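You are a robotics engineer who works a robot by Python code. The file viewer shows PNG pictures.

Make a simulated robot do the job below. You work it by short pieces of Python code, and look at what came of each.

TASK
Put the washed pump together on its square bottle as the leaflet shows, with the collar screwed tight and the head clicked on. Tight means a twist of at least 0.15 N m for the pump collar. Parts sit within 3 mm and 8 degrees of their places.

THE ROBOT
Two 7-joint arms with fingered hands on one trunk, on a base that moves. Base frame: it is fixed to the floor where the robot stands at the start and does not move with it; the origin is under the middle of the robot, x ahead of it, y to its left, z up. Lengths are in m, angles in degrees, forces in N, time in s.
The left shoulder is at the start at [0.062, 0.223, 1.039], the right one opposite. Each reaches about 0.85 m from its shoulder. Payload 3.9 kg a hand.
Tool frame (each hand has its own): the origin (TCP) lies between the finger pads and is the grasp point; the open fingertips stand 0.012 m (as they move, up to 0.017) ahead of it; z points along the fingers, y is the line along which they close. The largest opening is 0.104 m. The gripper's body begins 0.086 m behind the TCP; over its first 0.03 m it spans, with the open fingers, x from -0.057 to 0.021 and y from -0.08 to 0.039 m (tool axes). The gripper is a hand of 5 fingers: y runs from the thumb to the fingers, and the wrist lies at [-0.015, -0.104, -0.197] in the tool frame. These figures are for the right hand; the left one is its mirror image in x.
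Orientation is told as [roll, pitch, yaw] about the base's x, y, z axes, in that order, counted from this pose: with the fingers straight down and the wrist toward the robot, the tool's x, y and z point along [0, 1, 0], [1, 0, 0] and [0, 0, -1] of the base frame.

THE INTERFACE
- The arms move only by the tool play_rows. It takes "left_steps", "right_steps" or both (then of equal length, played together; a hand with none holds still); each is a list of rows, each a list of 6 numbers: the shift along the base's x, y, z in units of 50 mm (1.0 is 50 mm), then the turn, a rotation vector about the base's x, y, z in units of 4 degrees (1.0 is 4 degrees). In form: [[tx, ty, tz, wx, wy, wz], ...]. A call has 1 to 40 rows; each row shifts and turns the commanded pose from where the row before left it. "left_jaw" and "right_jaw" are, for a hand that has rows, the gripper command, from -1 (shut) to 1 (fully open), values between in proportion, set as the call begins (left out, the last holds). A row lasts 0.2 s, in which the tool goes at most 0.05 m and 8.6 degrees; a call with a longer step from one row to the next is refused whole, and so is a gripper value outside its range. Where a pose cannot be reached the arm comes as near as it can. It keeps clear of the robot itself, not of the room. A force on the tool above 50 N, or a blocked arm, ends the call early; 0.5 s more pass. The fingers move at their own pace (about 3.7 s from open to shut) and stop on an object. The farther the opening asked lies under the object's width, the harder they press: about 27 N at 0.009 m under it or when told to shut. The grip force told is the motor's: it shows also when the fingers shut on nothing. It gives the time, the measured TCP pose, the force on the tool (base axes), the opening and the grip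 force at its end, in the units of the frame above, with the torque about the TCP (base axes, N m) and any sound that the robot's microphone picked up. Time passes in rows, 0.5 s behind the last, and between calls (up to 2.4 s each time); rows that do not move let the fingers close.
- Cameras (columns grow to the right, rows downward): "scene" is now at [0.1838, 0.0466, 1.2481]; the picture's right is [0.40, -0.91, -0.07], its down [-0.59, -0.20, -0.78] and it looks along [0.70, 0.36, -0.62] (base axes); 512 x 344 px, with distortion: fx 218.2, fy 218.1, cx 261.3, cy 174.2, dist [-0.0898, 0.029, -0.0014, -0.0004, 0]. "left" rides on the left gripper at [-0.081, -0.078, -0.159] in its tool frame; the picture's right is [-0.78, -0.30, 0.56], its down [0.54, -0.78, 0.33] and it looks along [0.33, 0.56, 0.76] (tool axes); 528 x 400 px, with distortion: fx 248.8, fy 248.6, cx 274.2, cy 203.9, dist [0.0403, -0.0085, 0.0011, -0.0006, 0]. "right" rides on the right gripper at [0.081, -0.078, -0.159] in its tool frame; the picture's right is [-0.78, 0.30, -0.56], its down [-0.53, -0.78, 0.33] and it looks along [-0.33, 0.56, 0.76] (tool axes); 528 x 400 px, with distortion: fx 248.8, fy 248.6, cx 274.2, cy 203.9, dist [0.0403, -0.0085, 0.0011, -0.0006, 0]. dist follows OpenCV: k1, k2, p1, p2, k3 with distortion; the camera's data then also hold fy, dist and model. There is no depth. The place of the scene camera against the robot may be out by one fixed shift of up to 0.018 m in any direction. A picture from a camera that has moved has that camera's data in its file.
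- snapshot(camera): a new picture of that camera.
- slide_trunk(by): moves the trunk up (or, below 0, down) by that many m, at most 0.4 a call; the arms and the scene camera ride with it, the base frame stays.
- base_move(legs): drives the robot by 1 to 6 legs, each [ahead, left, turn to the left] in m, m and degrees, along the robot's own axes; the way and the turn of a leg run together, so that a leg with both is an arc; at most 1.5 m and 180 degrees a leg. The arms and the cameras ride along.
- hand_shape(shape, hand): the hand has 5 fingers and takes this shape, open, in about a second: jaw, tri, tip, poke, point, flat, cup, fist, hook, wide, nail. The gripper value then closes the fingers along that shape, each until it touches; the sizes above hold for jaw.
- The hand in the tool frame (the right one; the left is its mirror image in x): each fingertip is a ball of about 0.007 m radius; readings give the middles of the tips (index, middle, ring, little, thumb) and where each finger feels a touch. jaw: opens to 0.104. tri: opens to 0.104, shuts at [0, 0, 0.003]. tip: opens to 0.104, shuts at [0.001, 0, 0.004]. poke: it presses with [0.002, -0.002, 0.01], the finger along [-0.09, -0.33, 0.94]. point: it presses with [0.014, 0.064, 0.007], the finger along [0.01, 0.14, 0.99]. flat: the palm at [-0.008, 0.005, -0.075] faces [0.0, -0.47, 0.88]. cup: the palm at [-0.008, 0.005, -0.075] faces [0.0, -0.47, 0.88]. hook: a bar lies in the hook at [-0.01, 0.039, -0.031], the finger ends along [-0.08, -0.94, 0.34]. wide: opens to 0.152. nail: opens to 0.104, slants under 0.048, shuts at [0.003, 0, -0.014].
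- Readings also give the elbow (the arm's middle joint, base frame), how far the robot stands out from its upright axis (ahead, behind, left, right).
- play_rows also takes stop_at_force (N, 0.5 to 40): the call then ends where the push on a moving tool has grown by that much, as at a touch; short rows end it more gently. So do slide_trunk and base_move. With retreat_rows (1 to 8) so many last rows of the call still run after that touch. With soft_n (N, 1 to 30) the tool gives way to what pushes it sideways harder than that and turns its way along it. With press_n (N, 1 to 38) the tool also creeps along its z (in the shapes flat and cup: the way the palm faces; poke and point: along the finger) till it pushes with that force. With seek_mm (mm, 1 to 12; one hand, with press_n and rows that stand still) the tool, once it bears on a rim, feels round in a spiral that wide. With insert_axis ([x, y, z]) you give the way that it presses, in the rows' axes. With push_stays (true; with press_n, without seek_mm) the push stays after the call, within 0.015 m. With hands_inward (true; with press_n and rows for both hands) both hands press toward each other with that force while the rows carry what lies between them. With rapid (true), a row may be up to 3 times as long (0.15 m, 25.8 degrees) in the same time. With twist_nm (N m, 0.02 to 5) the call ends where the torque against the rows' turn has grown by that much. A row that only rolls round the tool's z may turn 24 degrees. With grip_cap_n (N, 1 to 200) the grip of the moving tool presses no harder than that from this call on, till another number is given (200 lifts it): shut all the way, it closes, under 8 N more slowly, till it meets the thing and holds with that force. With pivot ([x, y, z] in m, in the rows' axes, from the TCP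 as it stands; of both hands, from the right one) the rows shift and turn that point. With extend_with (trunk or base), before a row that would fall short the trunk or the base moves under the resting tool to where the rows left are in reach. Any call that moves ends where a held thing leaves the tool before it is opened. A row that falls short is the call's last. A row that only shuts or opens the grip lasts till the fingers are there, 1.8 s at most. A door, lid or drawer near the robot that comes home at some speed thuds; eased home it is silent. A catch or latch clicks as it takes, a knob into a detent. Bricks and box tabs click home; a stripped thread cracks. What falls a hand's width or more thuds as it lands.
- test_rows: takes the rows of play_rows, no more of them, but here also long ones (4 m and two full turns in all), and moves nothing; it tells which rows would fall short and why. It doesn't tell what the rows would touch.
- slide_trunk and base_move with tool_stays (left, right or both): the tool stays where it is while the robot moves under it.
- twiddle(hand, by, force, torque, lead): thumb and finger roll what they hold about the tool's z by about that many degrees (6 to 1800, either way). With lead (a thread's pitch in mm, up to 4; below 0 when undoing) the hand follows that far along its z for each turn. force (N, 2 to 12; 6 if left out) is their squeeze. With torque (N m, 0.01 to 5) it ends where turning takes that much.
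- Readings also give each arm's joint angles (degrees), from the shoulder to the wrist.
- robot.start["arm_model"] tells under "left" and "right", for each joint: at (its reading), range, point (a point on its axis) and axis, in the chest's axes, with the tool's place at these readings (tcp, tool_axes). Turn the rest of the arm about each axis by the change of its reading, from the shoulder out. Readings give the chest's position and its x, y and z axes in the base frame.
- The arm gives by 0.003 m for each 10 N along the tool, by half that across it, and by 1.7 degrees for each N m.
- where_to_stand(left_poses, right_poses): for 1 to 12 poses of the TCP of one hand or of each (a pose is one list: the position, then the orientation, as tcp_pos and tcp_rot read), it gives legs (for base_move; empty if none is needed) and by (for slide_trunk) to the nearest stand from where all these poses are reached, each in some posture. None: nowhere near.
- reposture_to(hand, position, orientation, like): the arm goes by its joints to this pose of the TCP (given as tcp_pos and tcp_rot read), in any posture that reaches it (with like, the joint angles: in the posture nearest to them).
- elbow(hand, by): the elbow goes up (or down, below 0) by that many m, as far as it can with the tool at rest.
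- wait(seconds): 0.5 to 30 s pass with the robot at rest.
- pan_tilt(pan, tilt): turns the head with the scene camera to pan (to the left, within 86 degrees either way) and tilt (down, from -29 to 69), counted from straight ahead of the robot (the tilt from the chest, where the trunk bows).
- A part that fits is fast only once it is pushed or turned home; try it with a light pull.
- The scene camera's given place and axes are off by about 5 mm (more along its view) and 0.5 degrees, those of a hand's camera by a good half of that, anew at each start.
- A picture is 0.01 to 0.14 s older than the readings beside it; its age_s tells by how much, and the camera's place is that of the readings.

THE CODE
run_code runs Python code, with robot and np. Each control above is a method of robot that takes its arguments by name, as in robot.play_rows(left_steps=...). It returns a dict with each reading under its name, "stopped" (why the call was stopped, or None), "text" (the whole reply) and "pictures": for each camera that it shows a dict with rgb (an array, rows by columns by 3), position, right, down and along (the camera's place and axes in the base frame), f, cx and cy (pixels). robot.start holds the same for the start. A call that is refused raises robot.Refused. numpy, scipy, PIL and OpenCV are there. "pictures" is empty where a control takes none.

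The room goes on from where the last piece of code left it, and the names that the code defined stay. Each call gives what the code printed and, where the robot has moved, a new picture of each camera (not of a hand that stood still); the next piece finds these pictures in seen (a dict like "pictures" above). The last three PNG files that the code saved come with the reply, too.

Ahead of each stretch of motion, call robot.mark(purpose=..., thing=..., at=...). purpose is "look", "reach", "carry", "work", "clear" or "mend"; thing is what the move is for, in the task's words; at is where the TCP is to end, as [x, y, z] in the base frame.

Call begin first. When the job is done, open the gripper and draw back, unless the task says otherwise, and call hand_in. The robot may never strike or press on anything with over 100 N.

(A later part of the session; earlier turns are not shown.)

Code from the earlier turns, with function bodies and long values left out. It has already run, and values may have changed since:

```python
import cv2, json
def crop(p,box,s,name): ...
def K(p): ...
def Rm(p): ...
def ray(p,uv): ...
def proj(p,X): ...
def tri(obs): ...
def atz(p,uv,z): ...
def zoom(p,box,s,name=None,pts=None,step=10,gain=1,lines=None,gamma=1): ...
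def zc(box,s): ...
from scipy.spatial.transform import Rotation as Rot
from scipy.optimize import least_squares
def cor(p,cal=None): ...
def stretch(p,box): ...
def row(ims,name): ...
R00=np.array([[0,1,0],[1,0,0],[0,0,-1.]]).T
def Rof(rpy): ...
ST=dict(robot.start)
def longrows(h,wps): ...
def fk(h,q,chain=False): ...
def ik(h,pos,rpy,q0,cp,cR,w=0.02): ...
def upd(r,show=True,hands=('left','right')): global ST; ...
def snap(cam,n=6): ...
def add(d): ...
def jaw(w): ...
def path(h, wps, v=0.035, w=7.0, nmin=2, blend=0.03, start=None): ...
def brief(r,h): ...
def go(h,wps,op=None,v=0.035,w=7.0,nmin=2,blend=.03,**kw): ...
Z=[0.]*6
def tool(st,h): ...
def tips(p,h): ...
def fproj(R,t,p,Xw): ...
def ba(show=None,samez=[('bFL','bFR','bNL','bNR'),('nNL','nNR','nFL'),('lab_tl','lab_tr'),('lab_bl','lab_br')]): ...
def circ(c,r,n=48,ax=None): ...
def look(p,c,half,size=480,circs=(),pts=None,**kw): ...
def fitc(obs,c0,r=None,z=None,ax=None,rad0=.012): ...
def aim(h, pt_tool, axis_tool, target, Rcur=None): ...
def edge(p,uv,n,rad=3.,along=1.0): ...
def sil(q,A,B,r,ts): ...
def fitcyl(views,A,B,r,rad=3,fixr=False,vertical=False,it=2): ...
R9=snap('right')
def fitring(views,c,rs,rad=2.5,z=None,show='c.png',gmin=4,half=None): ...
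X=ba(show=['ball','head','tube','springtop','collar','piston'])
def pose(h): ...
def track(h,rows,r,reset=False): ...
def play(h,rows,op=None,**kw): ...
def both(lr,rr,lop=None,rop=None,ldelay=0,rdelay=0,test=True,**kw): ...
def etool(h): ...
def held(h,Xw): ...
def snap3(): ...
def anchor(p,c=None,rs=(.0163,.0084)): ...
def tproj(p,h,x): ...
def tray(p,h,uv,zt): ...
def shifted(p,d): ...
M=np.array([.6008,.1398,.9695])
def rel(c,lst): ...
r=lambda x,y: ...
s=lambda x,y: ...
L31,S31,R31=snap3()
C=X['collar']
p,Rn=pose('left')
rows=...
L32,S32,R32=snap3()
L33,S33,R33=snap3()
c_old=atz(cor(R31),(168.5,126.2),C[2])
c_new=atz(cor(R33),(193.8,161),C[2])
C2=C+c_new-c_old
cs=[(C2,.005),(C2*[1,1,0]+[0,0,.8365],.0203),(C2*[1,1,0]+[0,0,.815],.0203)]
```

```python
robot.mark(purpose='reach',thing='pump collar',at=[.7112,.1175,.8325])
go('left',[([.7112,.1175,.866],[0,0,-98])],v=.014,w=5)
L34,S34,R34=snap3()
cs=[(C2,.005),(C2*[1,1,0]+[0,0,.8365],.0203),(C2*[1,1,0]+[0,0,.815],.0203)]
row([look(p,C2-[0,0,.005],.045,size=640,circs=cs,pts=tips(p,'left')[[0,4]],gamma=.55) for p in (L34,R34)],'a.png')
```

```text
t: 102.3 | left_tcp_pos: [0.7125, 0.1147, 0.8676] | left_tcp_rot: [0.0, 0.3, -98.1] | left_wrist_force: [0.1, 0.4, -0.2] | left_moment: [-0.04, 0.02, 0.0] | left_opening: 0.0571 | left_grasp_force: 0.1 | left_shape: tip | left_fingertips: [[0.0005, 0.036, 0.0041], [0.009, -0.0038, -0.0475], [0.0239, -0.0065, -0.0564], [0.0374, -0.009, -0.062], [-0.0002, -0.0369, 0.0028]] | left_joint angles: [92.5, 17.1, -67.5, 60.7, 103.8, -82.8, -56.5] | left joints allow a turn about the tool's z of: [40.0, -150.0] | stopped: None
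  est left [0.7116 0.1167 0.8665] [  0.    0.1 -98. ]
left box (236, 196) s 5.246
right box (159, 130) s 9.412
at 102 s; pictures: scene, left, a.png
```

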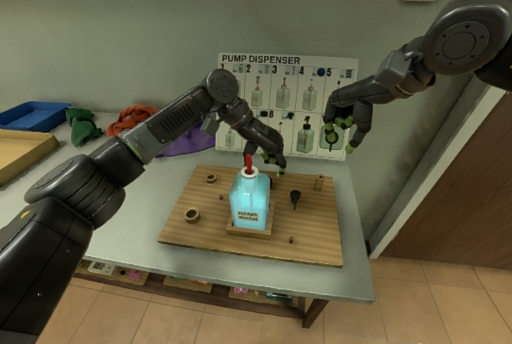

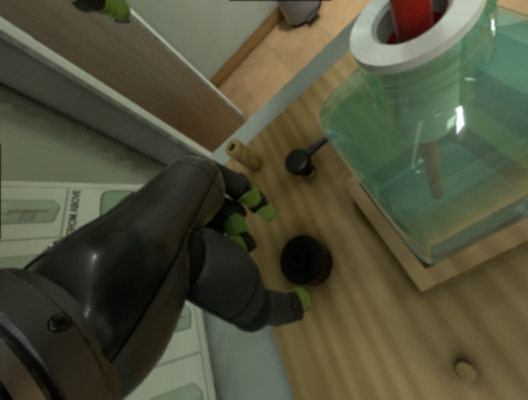

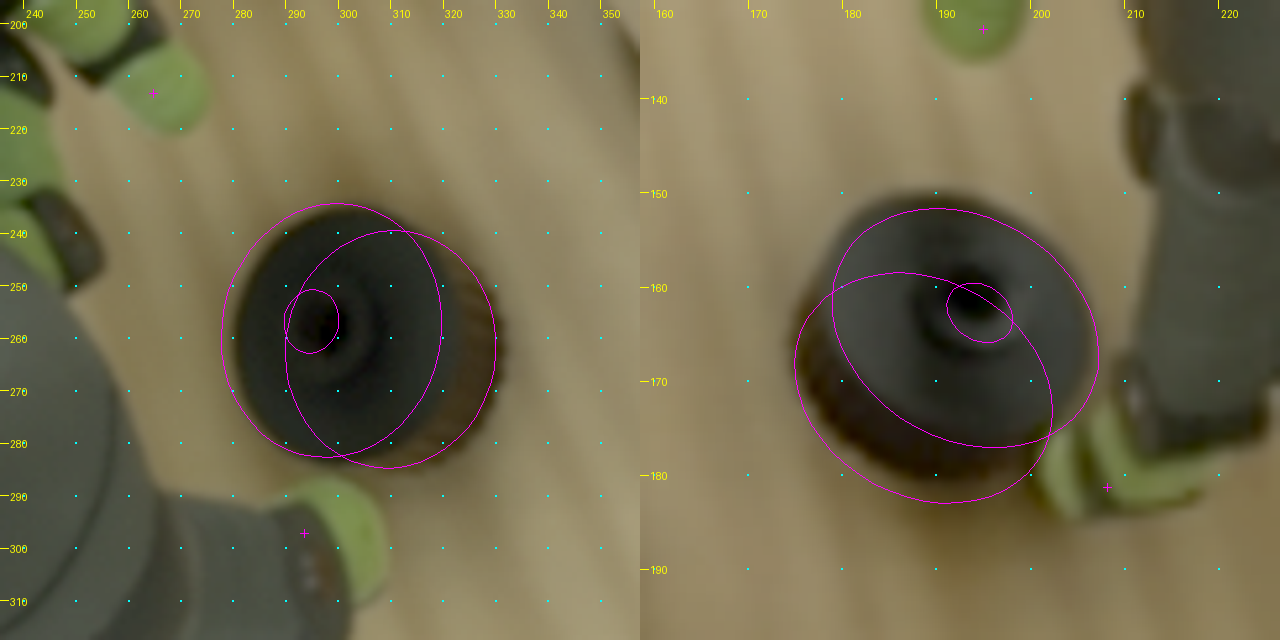

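```python
t,R=etool('left');bt=tray(L34,'left',(297.0,257.2),t[2]-C2[2]);print(bt)
bt[2]+=.0125
tgt=t+R@(bt-[0,-.0003,.0036]);print(tgt)
go('left',[(tgt,[0,0,-98])],v=.01)
L35,S35,R35=snap3()
t,R=tool(ST,'left');ch=t+R@[0,0,-.009]
cs=[(ch,.005),(ch-[0,0,.005],.0203),(ch-[0,0,.0264],.0203)]
row([look(p,C2-[0,0,.005],.045,circs=cs,pts=tips(p,'left')[[0,4]],gamma=.55) for p in (L35,R35)]+[look(S35,M+[0,0,.015],.04)],'a.png')
```

```text
[-0.0037 -0.0042  0.0251]
[0.7085 0.1211 0.8325]
t: 103.9 | left_tcp_pos: [0.7094, 0.1205, 0.8325] | left_tcp_rot: [0.0, 0.3, -98.0] | left_wrist_force: [-0.3, 0.1, -0.4] | left_moment: [0.03, -0.02, 0.02] | left_opening: 0.0571 | left_grasp_force: 0.1 | left_shape: tip | left_fingertips: [[0.0005, 0.036, 0.0041], [0.009, -0.0038, -0.0475], [0.0239, -0.0065, -0.0564], [0.0374, -0.009, -0.062], [-0.0002, -0.0369, 0.0028]] | left_joint angles: [89.6, 18.8, -69.5, 62.7, 103.6, -79.6, -57.8] | left joints allow a turn about the tool's z of: [40.0, -160.0] | stopped: None
  est left [0.7087 0.1209 0.8325] [  0.    0.1 -98. ]
left box (201, 178) s 3.478
right box (159, 130) s 7.059
scene box (222, 138) s 9.231
at 104 s; pictures: scene, left, a.png
```

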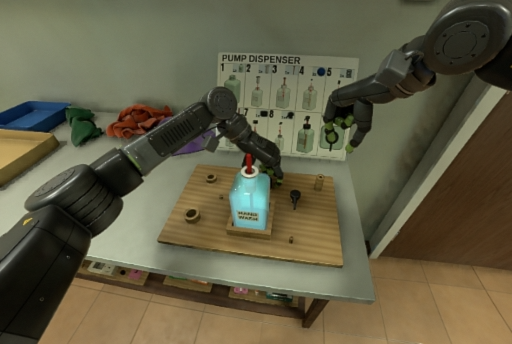

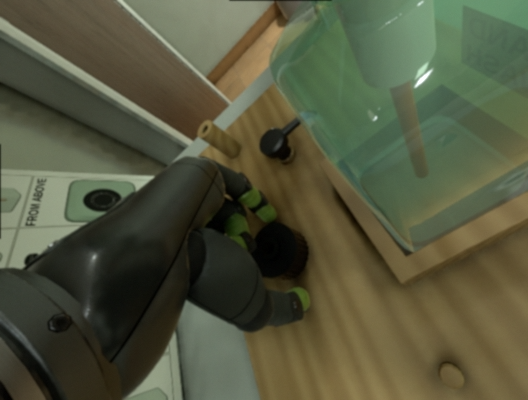

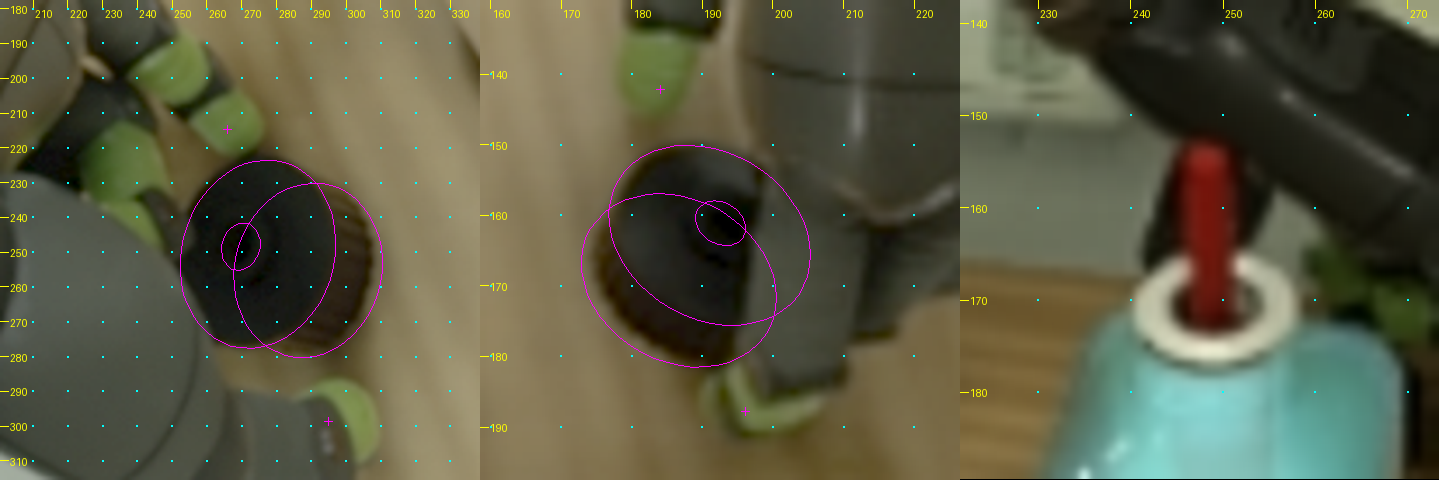

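```python
r=play('left',[[.0012/.05,-.0002/.05,0,0,0,0]]+[Z]*4,op=0.0,grip_cap_n=7)
L36,S36,R36=snap3()
t,R=tool(ST,'left');ch=t+R@[0,0,-.009]
cs=[(ch,.005),(ch-[0,0,.005],.0203),(ch-[0,0,.0264],.0203)]
row([look(p,C2-[0,0,.005],.045,size=600,circs=cs,pts=tips(p,'left')[[0,4]],gamma=.5) for p in (L36,R36)],'a.png')
```

```text
t: 105.3 | left_tcp_pos: [0.7098, 0.1207, 0.8314] | left_tcp_rot: [0.0, 0.3, -98.0] | left_wrist_force: [0.3, 0.1, 0.6] | left_mean force: [0.0, -0.1, 0.1] | left_moment: [-0.01, 0.02, -0.04] | left_opening: 0.0379 | left_grasp_force: 7.3 | left_shape: tip | left_fingertips: [[0.0004, 0.0248, 0.0043], [0.0097, -0.0038, -0.0502], [0.0251, -0.0066, -0.0587], [0.0362, -0.007, -0.0646], [-0.0003, -0.0263, 0.0032]] | left_touch: [[-0.0008, 0.0193, 0.0041], -, -, -, [0.0006, -0.0222, 0.0021]] | left_joint angles: [89.7, 18.6, -69.4, 62.2, 103.6, -79.6, -58.1] | left joints allow a turn about the tool's z of: [40.0, -160.0] | stopped: None
  est left [0.7099 0.1207 0.8322] [  0.    0.2 -98. ]
left box (201, 177) s 4.286
right box (159, 130) s 8.824
at 105 s; pictures: scene, left, a.png
```

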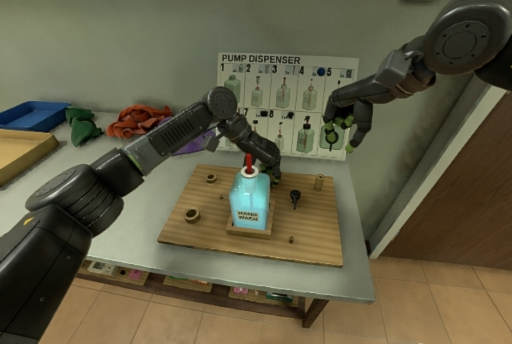

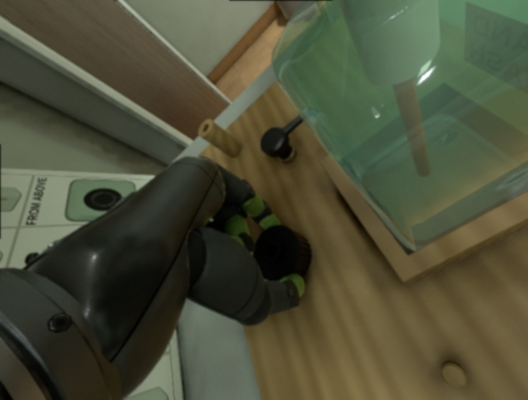

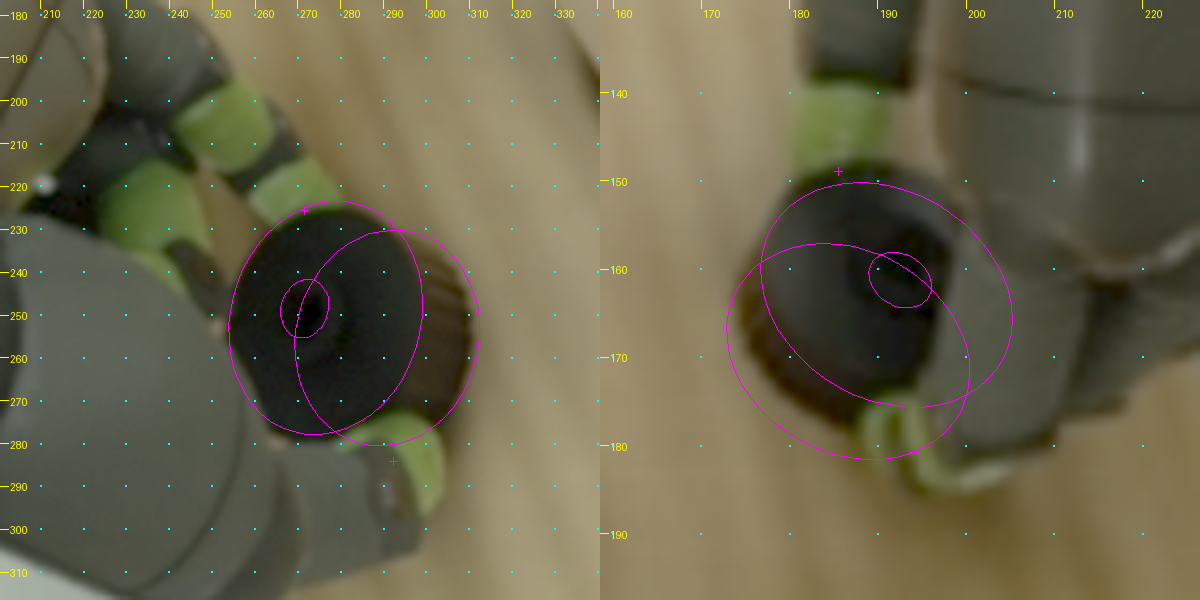

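```python
Sa,Ra=anchor(S32,rs=(.0162,)),anchor(R36,rs=(.0162,.0095))
SA,SB,rr=fitcyl([(Sa,.3,.95),(Ra,.1,.95)],M+[0,0,.037],M,.004,rad=2.5)
print(tri([(cor(Sa),(248.4,154.5)),(cor(Ra),(100.1,36.4))]))
robot.mark(purpose='carry',thing='pump collar',at=[.6008,.1398,.975])
p,Rn=pose('left')
rows=path('left',[(p+[0,0,.12],Rn),([.69,.135,1.05],[0,0,-88]),([.6008,.139,1.045],[0,0,-60]),([.6008,.139,1.028],[0,0,-60])],v=.02,w=5,blend=.03)
print(robot.test_rows(left_steps=rows)['text'][:100])
play('left',rows)
L37,S37,R37=snap3()
t,R=etool('left');ch=t+R@[0,-.001,-.009]
cs=[(ch,.005),(ch-[0,0,.005],.020),(ch-[0,0,.026],.020),(M,.0162)]
row([look(p,M+[0,0,.035],.045,circs=cs,gamma=.5) for p in (L37,S37,R37)],'a.png')
row([look(p,M+[0,0,.035],.045,gamma=.5) for p in (L37,S37,R37)],'b.png')
```

```text
ring [0.6015 0.1385 0.9695] [0.0163] 31 0.13
ring [0.6011 0.1413 0.9695] [0.0161 0.0095] 59 0.11
cyl [0.6003 0.1403 1.0065] [0.6002 0.1402 0.9695] 0.0043 n 32 med res 0.15
(array([0.6002, 0.1398, 1.0076]), [array([0.1, 0.1]), array([ 0.2, -0.4])])
every row is in reach
left fingertips at the last pose, as now bent (base frame): [[0.612, 0.119, 1.
t: 109.9 | left_tcp_pos: [0.6013, 0.138, 1.0296] | left_tcp_rot: [-0.1, -0.1, -60.0] | left_wrist_force: [0.7, 0.4, -0.2] | left_moment: [0.02, -0.03, -0.01] | left_opening: 0.0357 | left_grasp_force: 6.6 | left_shape: tip | left_fingertips: [[0.0004, 0.0248, 0.0043], [0.0096, -0.0021, -0.0588], [0.0263, -0.0048, -0.0648], [0.0364, -0.0049, -0.0705], [-0.0003, -0.0263, 0.0032]] | left_touch: [[0.0, 0.0189, 0.0038], -, -, -, [-0.0002, -0.0228, 0.0029]] | left_joint angles: [110.6, 35.4, -67.8, 102.0, 98.0, -78.6, 10.6] | left joints allow a turn about the tool's z of: [110.0, -190.0] | stopped: None
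  est left [0.6009 0.1387 1.0285] [ -0.  -0. -60.]
left box (231, 196) s 3.871
scene box (216, 124) s 7.742
right box (43, -17) s 4.068
left box (231, 196) s 3.871
scene box (216, 124) s 7.742
right box (43, -17) s 4.068
at 110 s; pictures: scene, left, c.png, a.png, b.png
```

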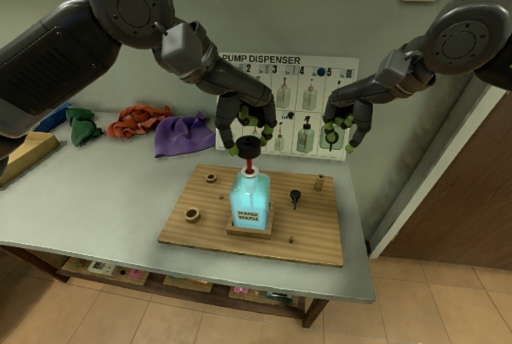

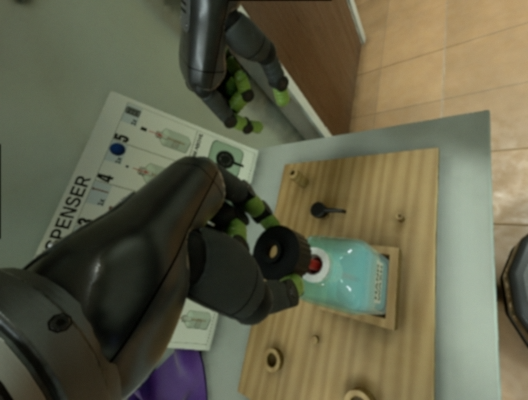

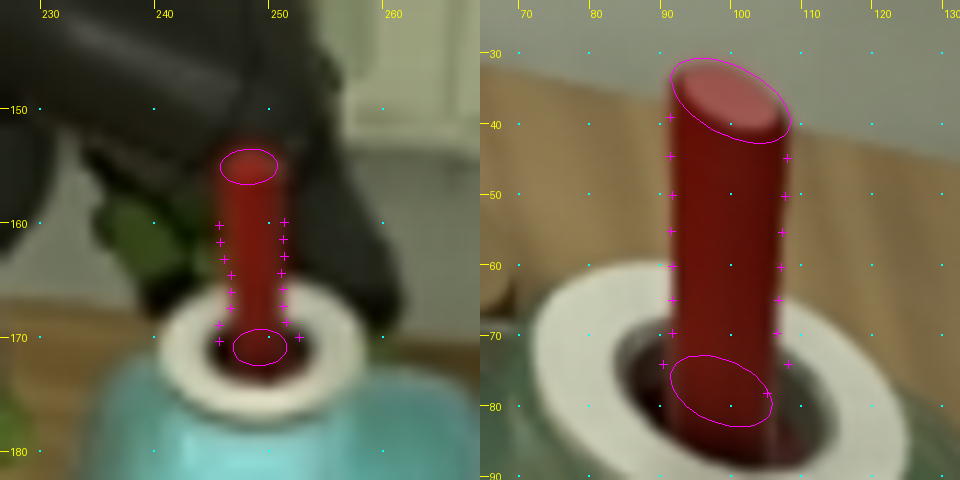

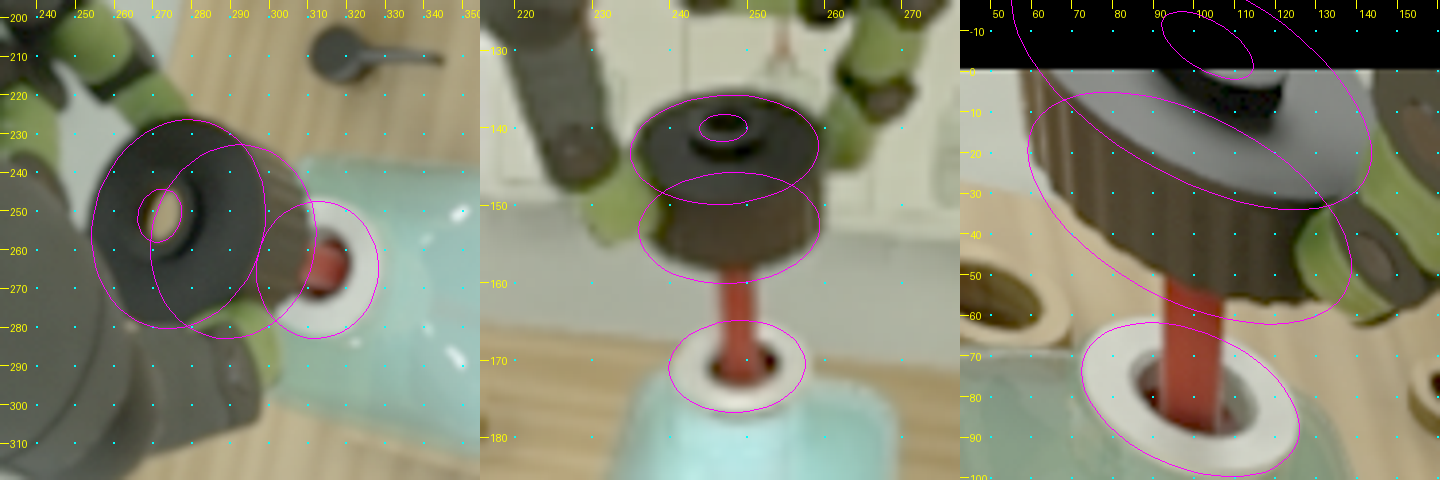

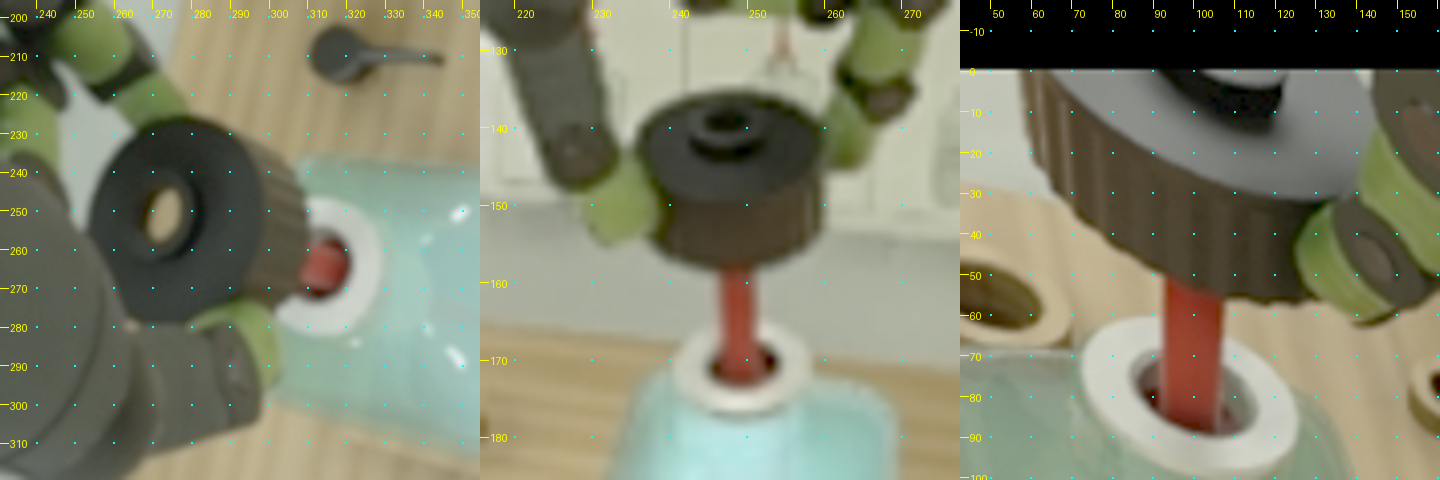

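```python
def fitcap(views,c,r=.02,h=.018,ax=(0,0,1),rad=3,show='c.png',fixdim=False):
    x=np.r_[c,ax[0]/ax[2],ax[1]/ax[2],r,h]
    def un(x): 
        a=np.r_[x[3:5],1];a/=np.linalg.norm(a);return x[:3],a,x[5],x[6]
    for k in range(3):
        c,a,r_,h_=un(x);E=[]
        for p in views:
            q=cor(p);pg=dict(p);pg['rgb']=255*(p['rgb']/255.)**.6
            for j in(0,1):
                cc=c-a*h_*j;W=circ(cc,r_,40,a)[:-1];U=proj(q,W)
                for i in range(40):
                    if j==1 and (W[i]-cc)@(q['position']-W[i])<0.0003: continue
                    if U[i][1]<5: continue
                    d=U[(i+1)%40]-U[i-1];n=np.array([-d[1],d[0]]);n/=np.linalg.norm(n)
                    cols=[p['rgb'][int(round(w[1])),int(round(w[0]))].astype(float) for w in(U[i]+2*n,U[i]-2*n)]
                    if any(cl[1]>1.18*cl[0] and cl[1]>1.5*cl[2] and cl[1]>20 for cl in cols): continue
                    e,g=edge(pg,U[i],n,rad=(rad if k==0 else 1.8)*(.6 if p['cam']=='scene' else 1),along=.4)
                    if g>4:E.append((p,e,j,*ray(q,e)))
        O=np.array([e[3] for e in E]);D=np.array([e[4] for e in E]);J=np.array([e[2] for e in E]);x0=x.copy();x0[5:]=r,h
        def f(x):
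            c,a,r_,h_=un(x);cc=c-np.outer(J,a)*h_;Q=O+D*(((cc-O)@a)/(D@a))[:,None]
            return np.r_[(np.linalg.norm(Q-cc,axis=1)-r_)*1000,(x-x0)*np.r_[30,30,30,1,1,[1e5 if fixdim else 100]*2]]
        o=least_squares(f,x,loss='cauchy',f_scale=.4,x_scale=[.001]*3+[.03,.03,.001,.001]);x=o.x
    c,a,r_,h_=un(x);print('cap',c,'tilt',np.degrees(a[:2]).round(1),round(r_,4),round(h_,4),len(E),np.median(np.abs(o.fun)).round(2))
    if show: row([look(p,c-[0,0,.008],.032,circs=[(c,r_,48,a),(c-a*h_,r_,48,a),(c+a*.005,.0047,48,a)],gamma=.5) for p in views],show)
    return c,a,r_,h_
La,Sa,Ra=anchor(L37,rs=(.0162,.0093)),anchor(S37,rs=(.0162,.0088)),anchor(R37,rs=(.0162,.0095))
cc,ca,cr,chh=fitcap([La,Sa,Ra],ch-[0,0,.004])
```

```text
ring [0.6005 0.1387 0.9695] [0.0165 0.0093] 57 0.16
ring [0.6012 0.1385 0.9695] [0.0159 0.0091] 61 0.2
ring [0.6011 0.1412 0.9695] [0.0161 0.0095] 59 0.08
cap [0.6013 0.1401 1.0327] tilt [-0.4  0.1] 0.0203 0.0191 126 0.17
left box (232, 205) s 5.0
scene box (225, 123) s 10.909
right box (60, -32) s 5.455
at 110 s; pictures: c.png
```

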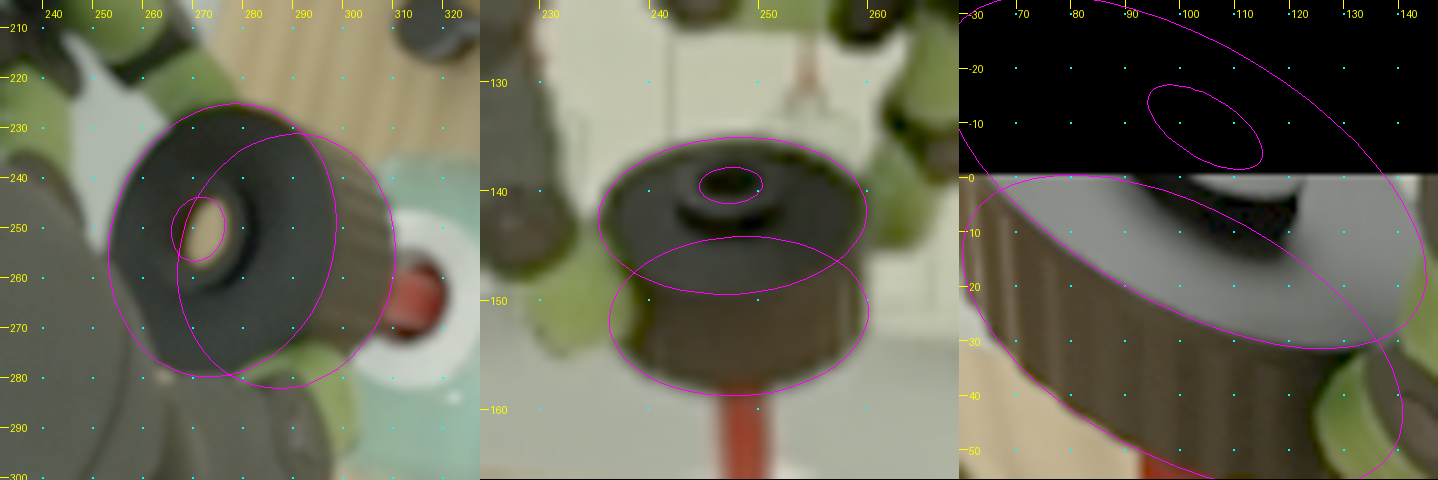

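```python
ct=held('left',cc)
p,Rn=pose('left');d=np.array([-.0009,0,0])
go('left',[(p+d-[0,0,.008],Rn),([p[0]+d[0],p[1],.991],Rn)],v=.004,blend=.002,stop_at_force=1.5)
L38,S38,R38=snap3()
row([look(p,M+[0,0,.02],.04,gamma=.5) for p in (L38,S38,R38)],'b.png')
```

```text
t: 112.7 | left_tcp_pos: [0.5988, 0.1397, 0.9907] | left_tcp_rot: [-0.1, 0.0, -60.0] | left_wrist_force: [-0.2, -0.9, -0.2] | left_moment: [-0.03, 0.02, 0.03] | left_opening: 0.0357 | left_grasp_force: 6.8 | left_shape: tip | left_fingertips: [[0.0004, 0.0248, 0.0043], [0.0096, -0.0021, -0.0588], [0.0263, -0.0048, -0.0648], [0.0364, -0.0049, -0.0705], [-0.0003, -0.0263, 0.0032]] | left_touch: [[0.0003, 0.0199, 0.0036], -, -, -, [0.0003, -0.0228, 0.0032]] | left_joint angles: [106.3, 37.5, -69.1, 106.3, 94.5, -75.4, 11.4] | left joints allow a turn about the tool's z of: [150.0, -190.0] | stopped: None
  est left [0.5997 0.139  0.9909] [ -0.1  -0.  -60. ]
left box (215, 190) s 3.934
scene box (222, 136) s 9.231
right box (51, 10) s 4.8
at 113 s; pictures: scene, left, b.png
```

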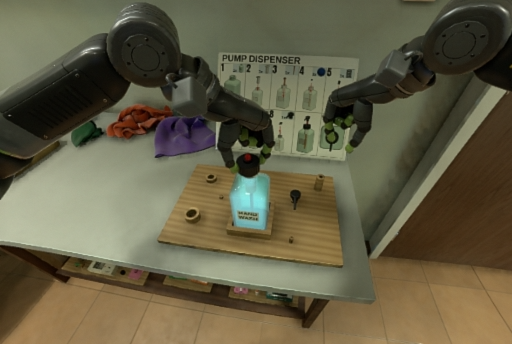

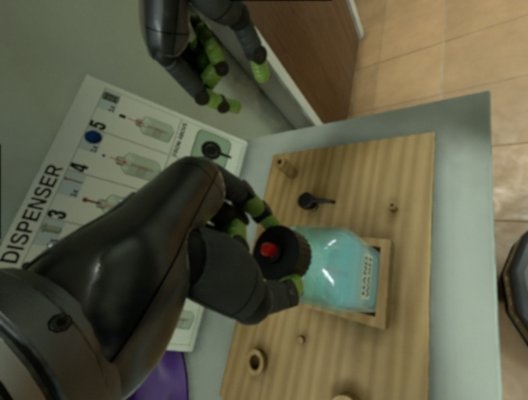

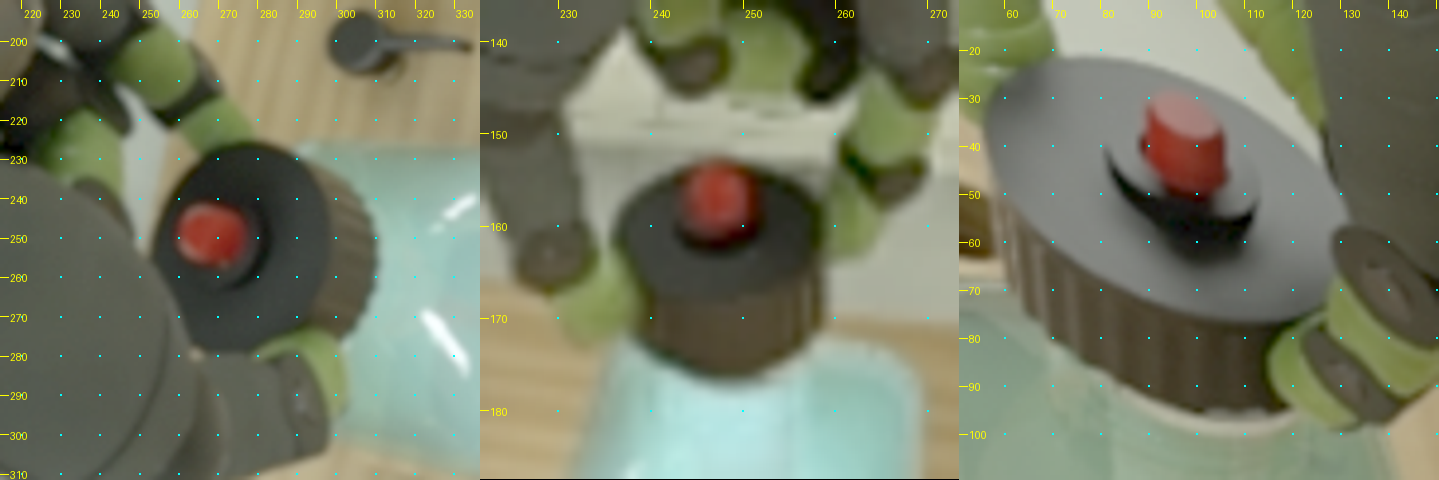

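```python
dS=Sa['position']-S37['position'];dR=Ra['position']-R37['position']
print(S38['position']-S37['position'],R38['position']-R37['position'])
def drift(a,b,box):
    g=lambda p:cv2.cvtColor(p['rgb'],cv2.COLOR_RGB2GRAY)[box[1]:box[3],box[0]:box[2]].astype(np.float32)
    w=np.eye(2,3,dtype=np.float32);_,w=cv2.findTransformECC(g(a),g(b),w,cv2.MOTION_TRANSLATION);return w[:,2]
print(drift(S37,S38,(200,200,320,260)),drift(R37,R38,(25,150,200,260)))
def same(pa,p,box):
    # keep an anchored camera pose, corrected for the picture's drift
    d=drift(pa,p,box);q=dict(pa);q['rgb']=p['rgb'];q['st']=p['st'];q['cx']=pa['cx']+d[0];q['cy']=pa['cy']+d[1];return q
SAn,RAn=Sa,Ra
Sx=lambda p:same(SAn,p,(200,205,320,260));Rx=lambda p:same(RAn,p,(25,170,200,260))
t,R=etool('left')
cc,ca,_,_=fitcap([Sx(S38),Rx(R38)],t+R@ct,r=.0203,h=.019,fixdim=True)
```

```text
[0.0001 0.0001 0.    ] [ 0.0001  0.     -0.0001]
[-0.0015 -0.0115] [-0.1296 -0.049 ]
cap [0.5984 0.1415 0.9957] tilt [-1.7 -1.5] 0.0203 0.019 100 0.36
scene box (226, 142) s 11.429
right box (57, 19) s 6.154
at 113 s; pictures: c.png
```

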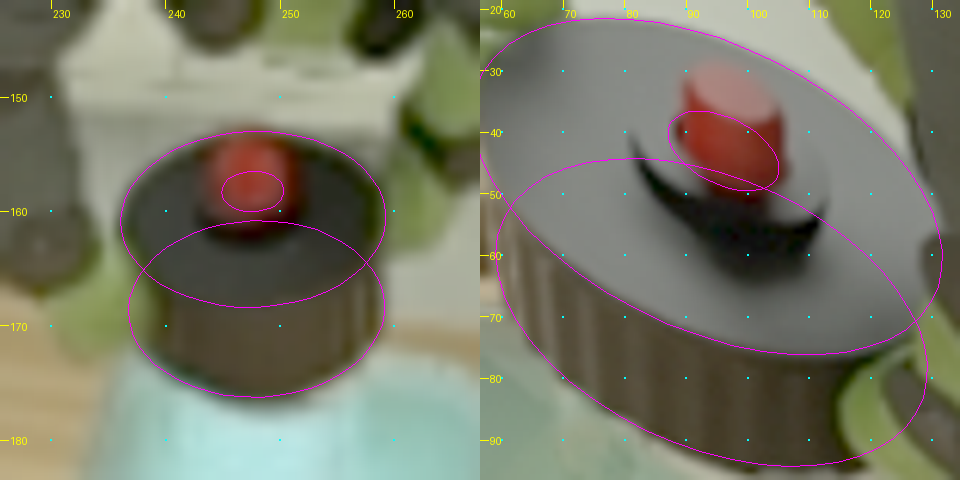

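```python
p,Rn=pose('left');d=np.array([.0018,-.0016,0])
go('left',[(p+d-[0,0,.003],Rn),([p[0]+d[0],p[1]+d[1],.968],Rn)],v=.003,blend=.001,stop_at_force=2)
L39,S39,R39=snap3()
t,R=etool('left');print(t+R@ct)
cc,ca,_,_=fitcap([Sx(S39),Rx(R39)],t+R@ct,r=.0202,h=.0195,fixdim=True)
row([look(p,M+[0,0,.01],.04,gamma=.5) for p in (L39,S39,R39)],'b.png')
```

```text
t: 114.9 | left_tcp_pos: [0.6009, 0.1384, 0.9761] | left_tcp_rot: [-0.1, 0.0, -60.0] | left_wrist_force: [-1.0, 0.3, 0.8] | left_moment: [0.04, -0.01, -0.02] | left_opening: 0.0365 | left_grasp_force: 7.5 | left_shape: tip | left_fingertips: [[0.0004, 0.0248, 0.0043], [0.0096, -0.0021, -0.0588], [0.0263, -0.0048, -0.0648], [0.0364, -0.0049, -0.0705], [-0.0003, -0.0263, 0.0032]] | left_touch: [[-0.0002, 0.0185, 0.0037], -, -, -, [-0.0008, -0.0217, 0.003]] | left_joint angles: [104.5, 37.7, -69.7, 107.2, 92.9, -74.2, 11.5] | left joints allow a turn about the tool's z of: [160.0, -190.0] | stopped in row 8 (left hand): the force on the tool changed by as much as was asked; the commanded pose now lies on the row's line, as far along as the tool got | stopped: stopped in row 8 (left hand): the force on the tool changed by as much as was asked; the commanded pose now lies on the row's line, as far along as the tool got
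  est left [0.6009 0.1384 0.9761] [ -0.1   0.  -60. ]
[0.6013 0.1398 0.9803]
cap [0.599  0.1402 0.9807] tilt [-0.3 -2. ] 0.0202 0.0195 95 0.26
scene box (229, 149) s 12.0
right box (59, 37) s 6.316
left box (212, 188) s 3.871
scene box (222, 140) s 9.231
right box (51, 22) s 4.898
at 115 s; pictures: scene, left, c.png, b.png
```

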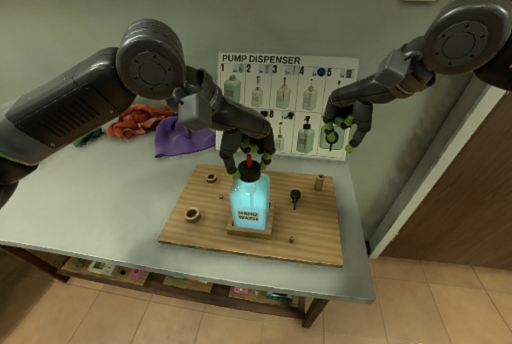

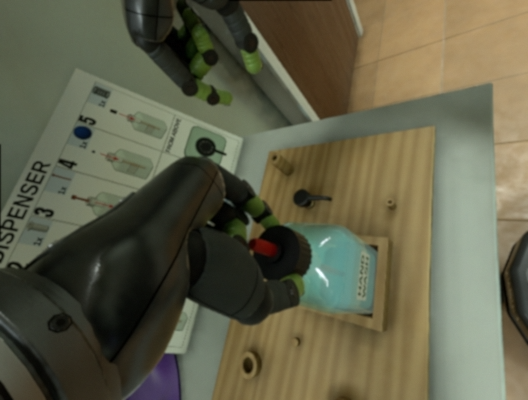

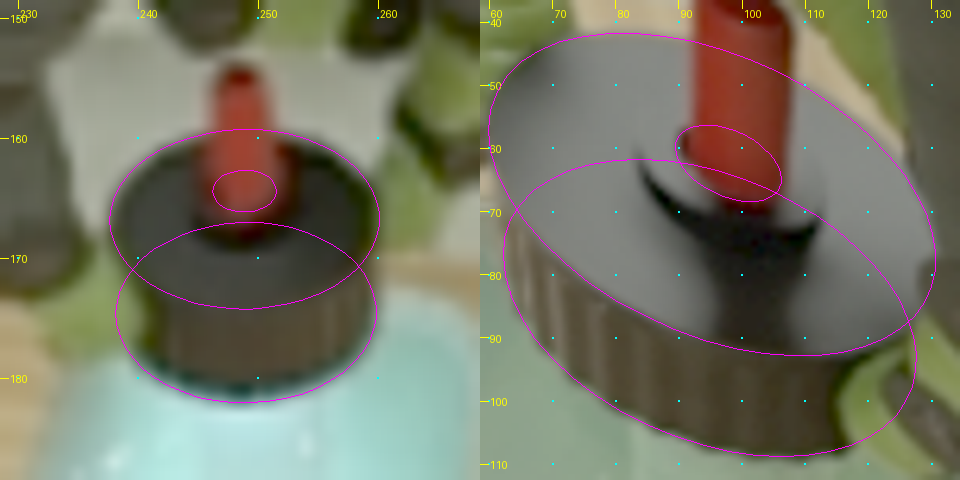

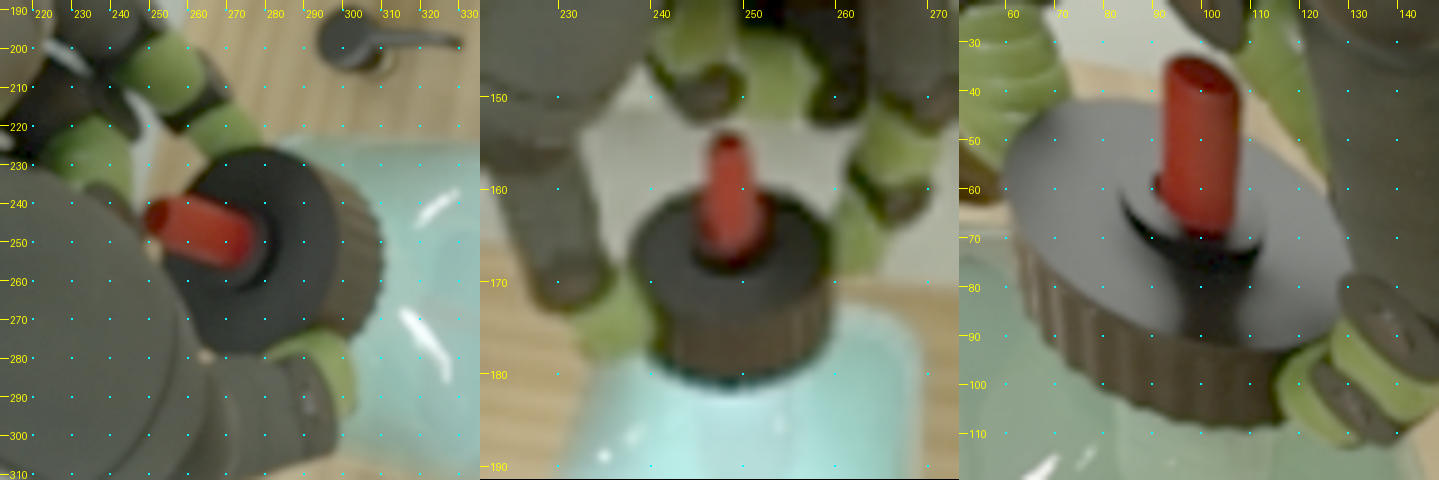

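```python
robot.mark(purpose='work',thing='pump collar',at=[.601,.138,.969])
r=upd(robot.twiddle(hand='left',by=360,force=7,torque=0.12,lead=3),False);brief(r,'left');track('left',[],r,True)
L40,S40,R40=snap3()
cc,ca,_,_=fitcap([Sx(S40),Rx(R40)],[.6,.14,.978],r=.0202,h=.0195,fixdim=True)
row([look(p,M+[0,0,.01],.04,gamma=.5) for p in (L40,S40,R40)],'b.png')
```

```text
t: 137.3 | left_tcp_pos: [0.6009, 0.1373, 0.9725] | left_tcp_rot: [-0.1, 0.0, -60.0] | left_wrist_force: [-0.2, -0.6, -0.4] | left_moment: [-0.03, 0.04, -0.02] | left_opening: 0.0462 | left_grasp_force: 0.0 | left_shape: tip | left_fingertips: [[-0.0009, 0.0291, 0.0044], [0.0091, -0.0032, -0.0522], [0.0251, -0.0063, -0.059], [0.0366, -0.0063, -0.0655], [0.0005, -0.0304, 0.0025]] | left_joint angles: [104.2, 37.9, -69.8, 107.4, 92.6, -73.9, 11.4] | fingers rolled: 358.0 | strokes: 11 | stopped: None
  est left [0.6009 0.1373 0.9725] [ -0.1   0.  -60. ]
cap [0.6    0.1404 0.9745] tilt [-1.2 -1.6] 0.0202 0.0195 108 0.4
scene box (229, 151) s 12.0
right box (61, 44) s 6.486
left box (208, 188) s 3.81
scene box (222, 140) s 9.231
right box (51, 22) s 4.898
at 138 s; pictures: scene, left, c.png, b.png
```

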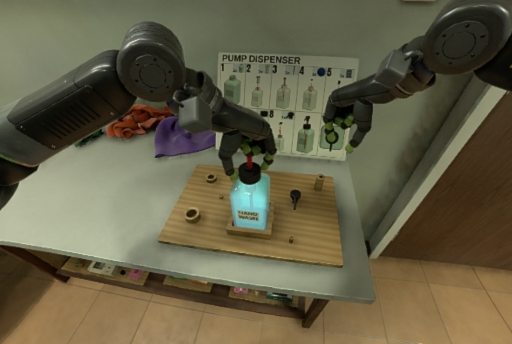

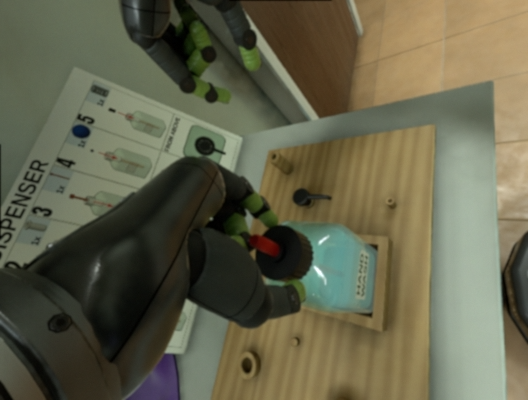

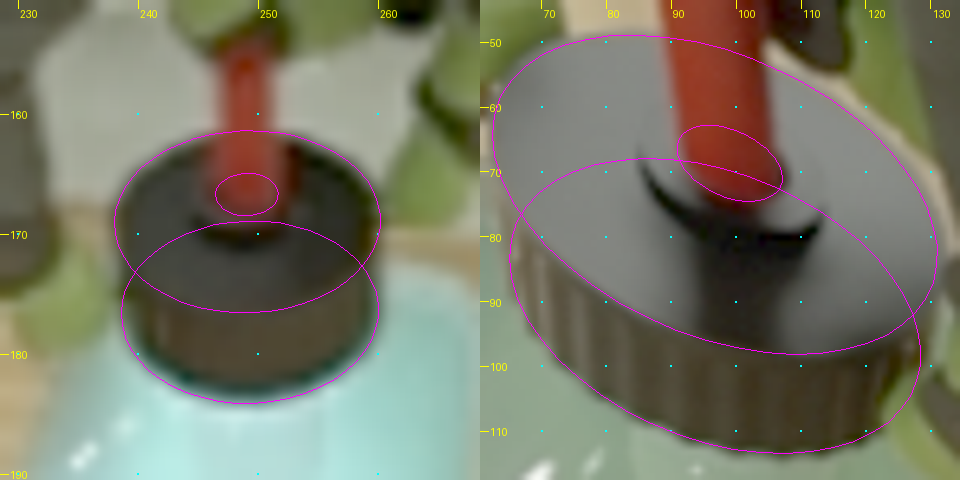

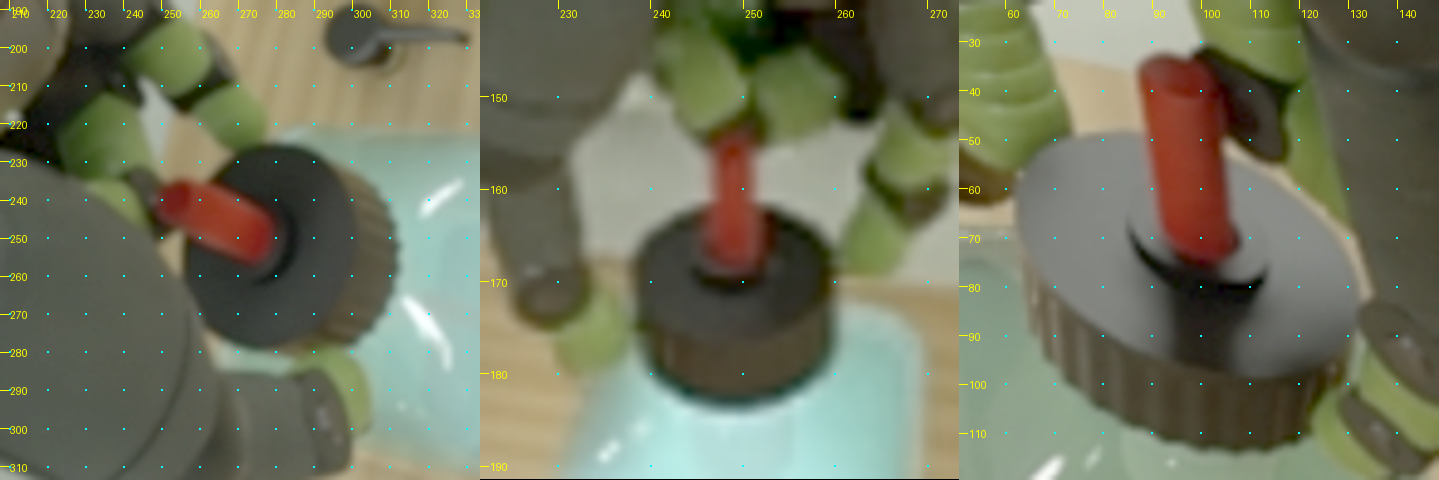

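```python
p,Rn=pose('left')
Rt=Rot.from_rotvec(np.array([-.5,.866,0])*6,degrees=True)*Rn
go('left',[(p+[-.0003,.0005,-.0005],Rt)],w=3)
r=upd(robot.twiddle(hand='left',by=390,force=7,torque=0.12),False);brief(r,'left');track('left',[],r,True)
L41,S41,R41=snap3()
cc,ca,_,_=fitcap([Sx(S41),Rx(R41)],[.6,.14,.973],r=.0202,h=.0195,fixdim=True)
row([look(p,M+[0,0,.01],.04,gamma=.5) for p in (L41,S41,R41)],'b.png')
```

```text
t: 138.8 | left_tcp_pos: [0.6023, 0.1389, 0.9717] | left_tcp_rot: [-6.1, -0.1, -59.9] | left_wrist_force: [-0.2, -0.6, -0.1] | left_moment: [-0.02, -0.01, 0.03] | left_opening: 0.0459 | left_grasp_force: 0.0 | left_shape: tip | left_fingertips: [[-0.0003, 0.0299, 0.004], [0.0094, -0.0043, -0.0467], [0.0255, -0.0077, -0.0561], [0.0358, -0.0085, -0.0623], [0.0005, -0.0304, 0.0025]] | left_joint angles: [102.2, 38.0, -68.4, 104.1, 97.3, -73.9, 9.6] | left joints allow a turn about the tool's z of: [120.0, -190.0] | stopped: None
  est left [0.6011 0.1381 0.9719] [ -6.1  -0.  -60. ]
t: 151.8 | left_tcp_pos: [0.6022, 0.1387, 0.972] | left_tcp_rot: [-6.0, -0.1, -59.9] | left_wrist_force: [-0.8, 0.2, -0.5] | left_mean force: [0.08, -0.03, 0.25] | left_moment: [0.0, 0.0, 0.0] | left_opening: 0.0386 | left_grasp_force: 0.1 | left_shape: tip | left_fingertips: [[-0.0108, 0.0274, 0.0046], [0.0097, -0.0034, -0.0504], [0.0249, -0.0057, -0.0589], [0.0364, -0.0069, -0.0651], [0.0113, -0.0269, 0.0029]] | left_joint angles: [102.3, 38.0, -68.4, 104.1, 97.3, -73.9, 9.6] | fingers rolled: 183.0 | strokes: 5 | stopped: the twist at the wrist rose to the torque asked for | stopped: the twist at the wrist rose to the torque asked for
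  est left [0.6022 0.1387 0.972 ] [ -6.   -0.1 -59.9]
cap [0.5989 0.1401 0.9723] tilt [-0.6 -1.8] 0.0202 0.0195 103 0.24
scene box (229, 153) s 12.0
right box (60, 46) s 6.486
left box (211, 185) s 3.81
scene box (222, 140) s 9.231
right box (51, 21) s 4.898
at 152 s; pictures: scene, left, c.png, b.png
```

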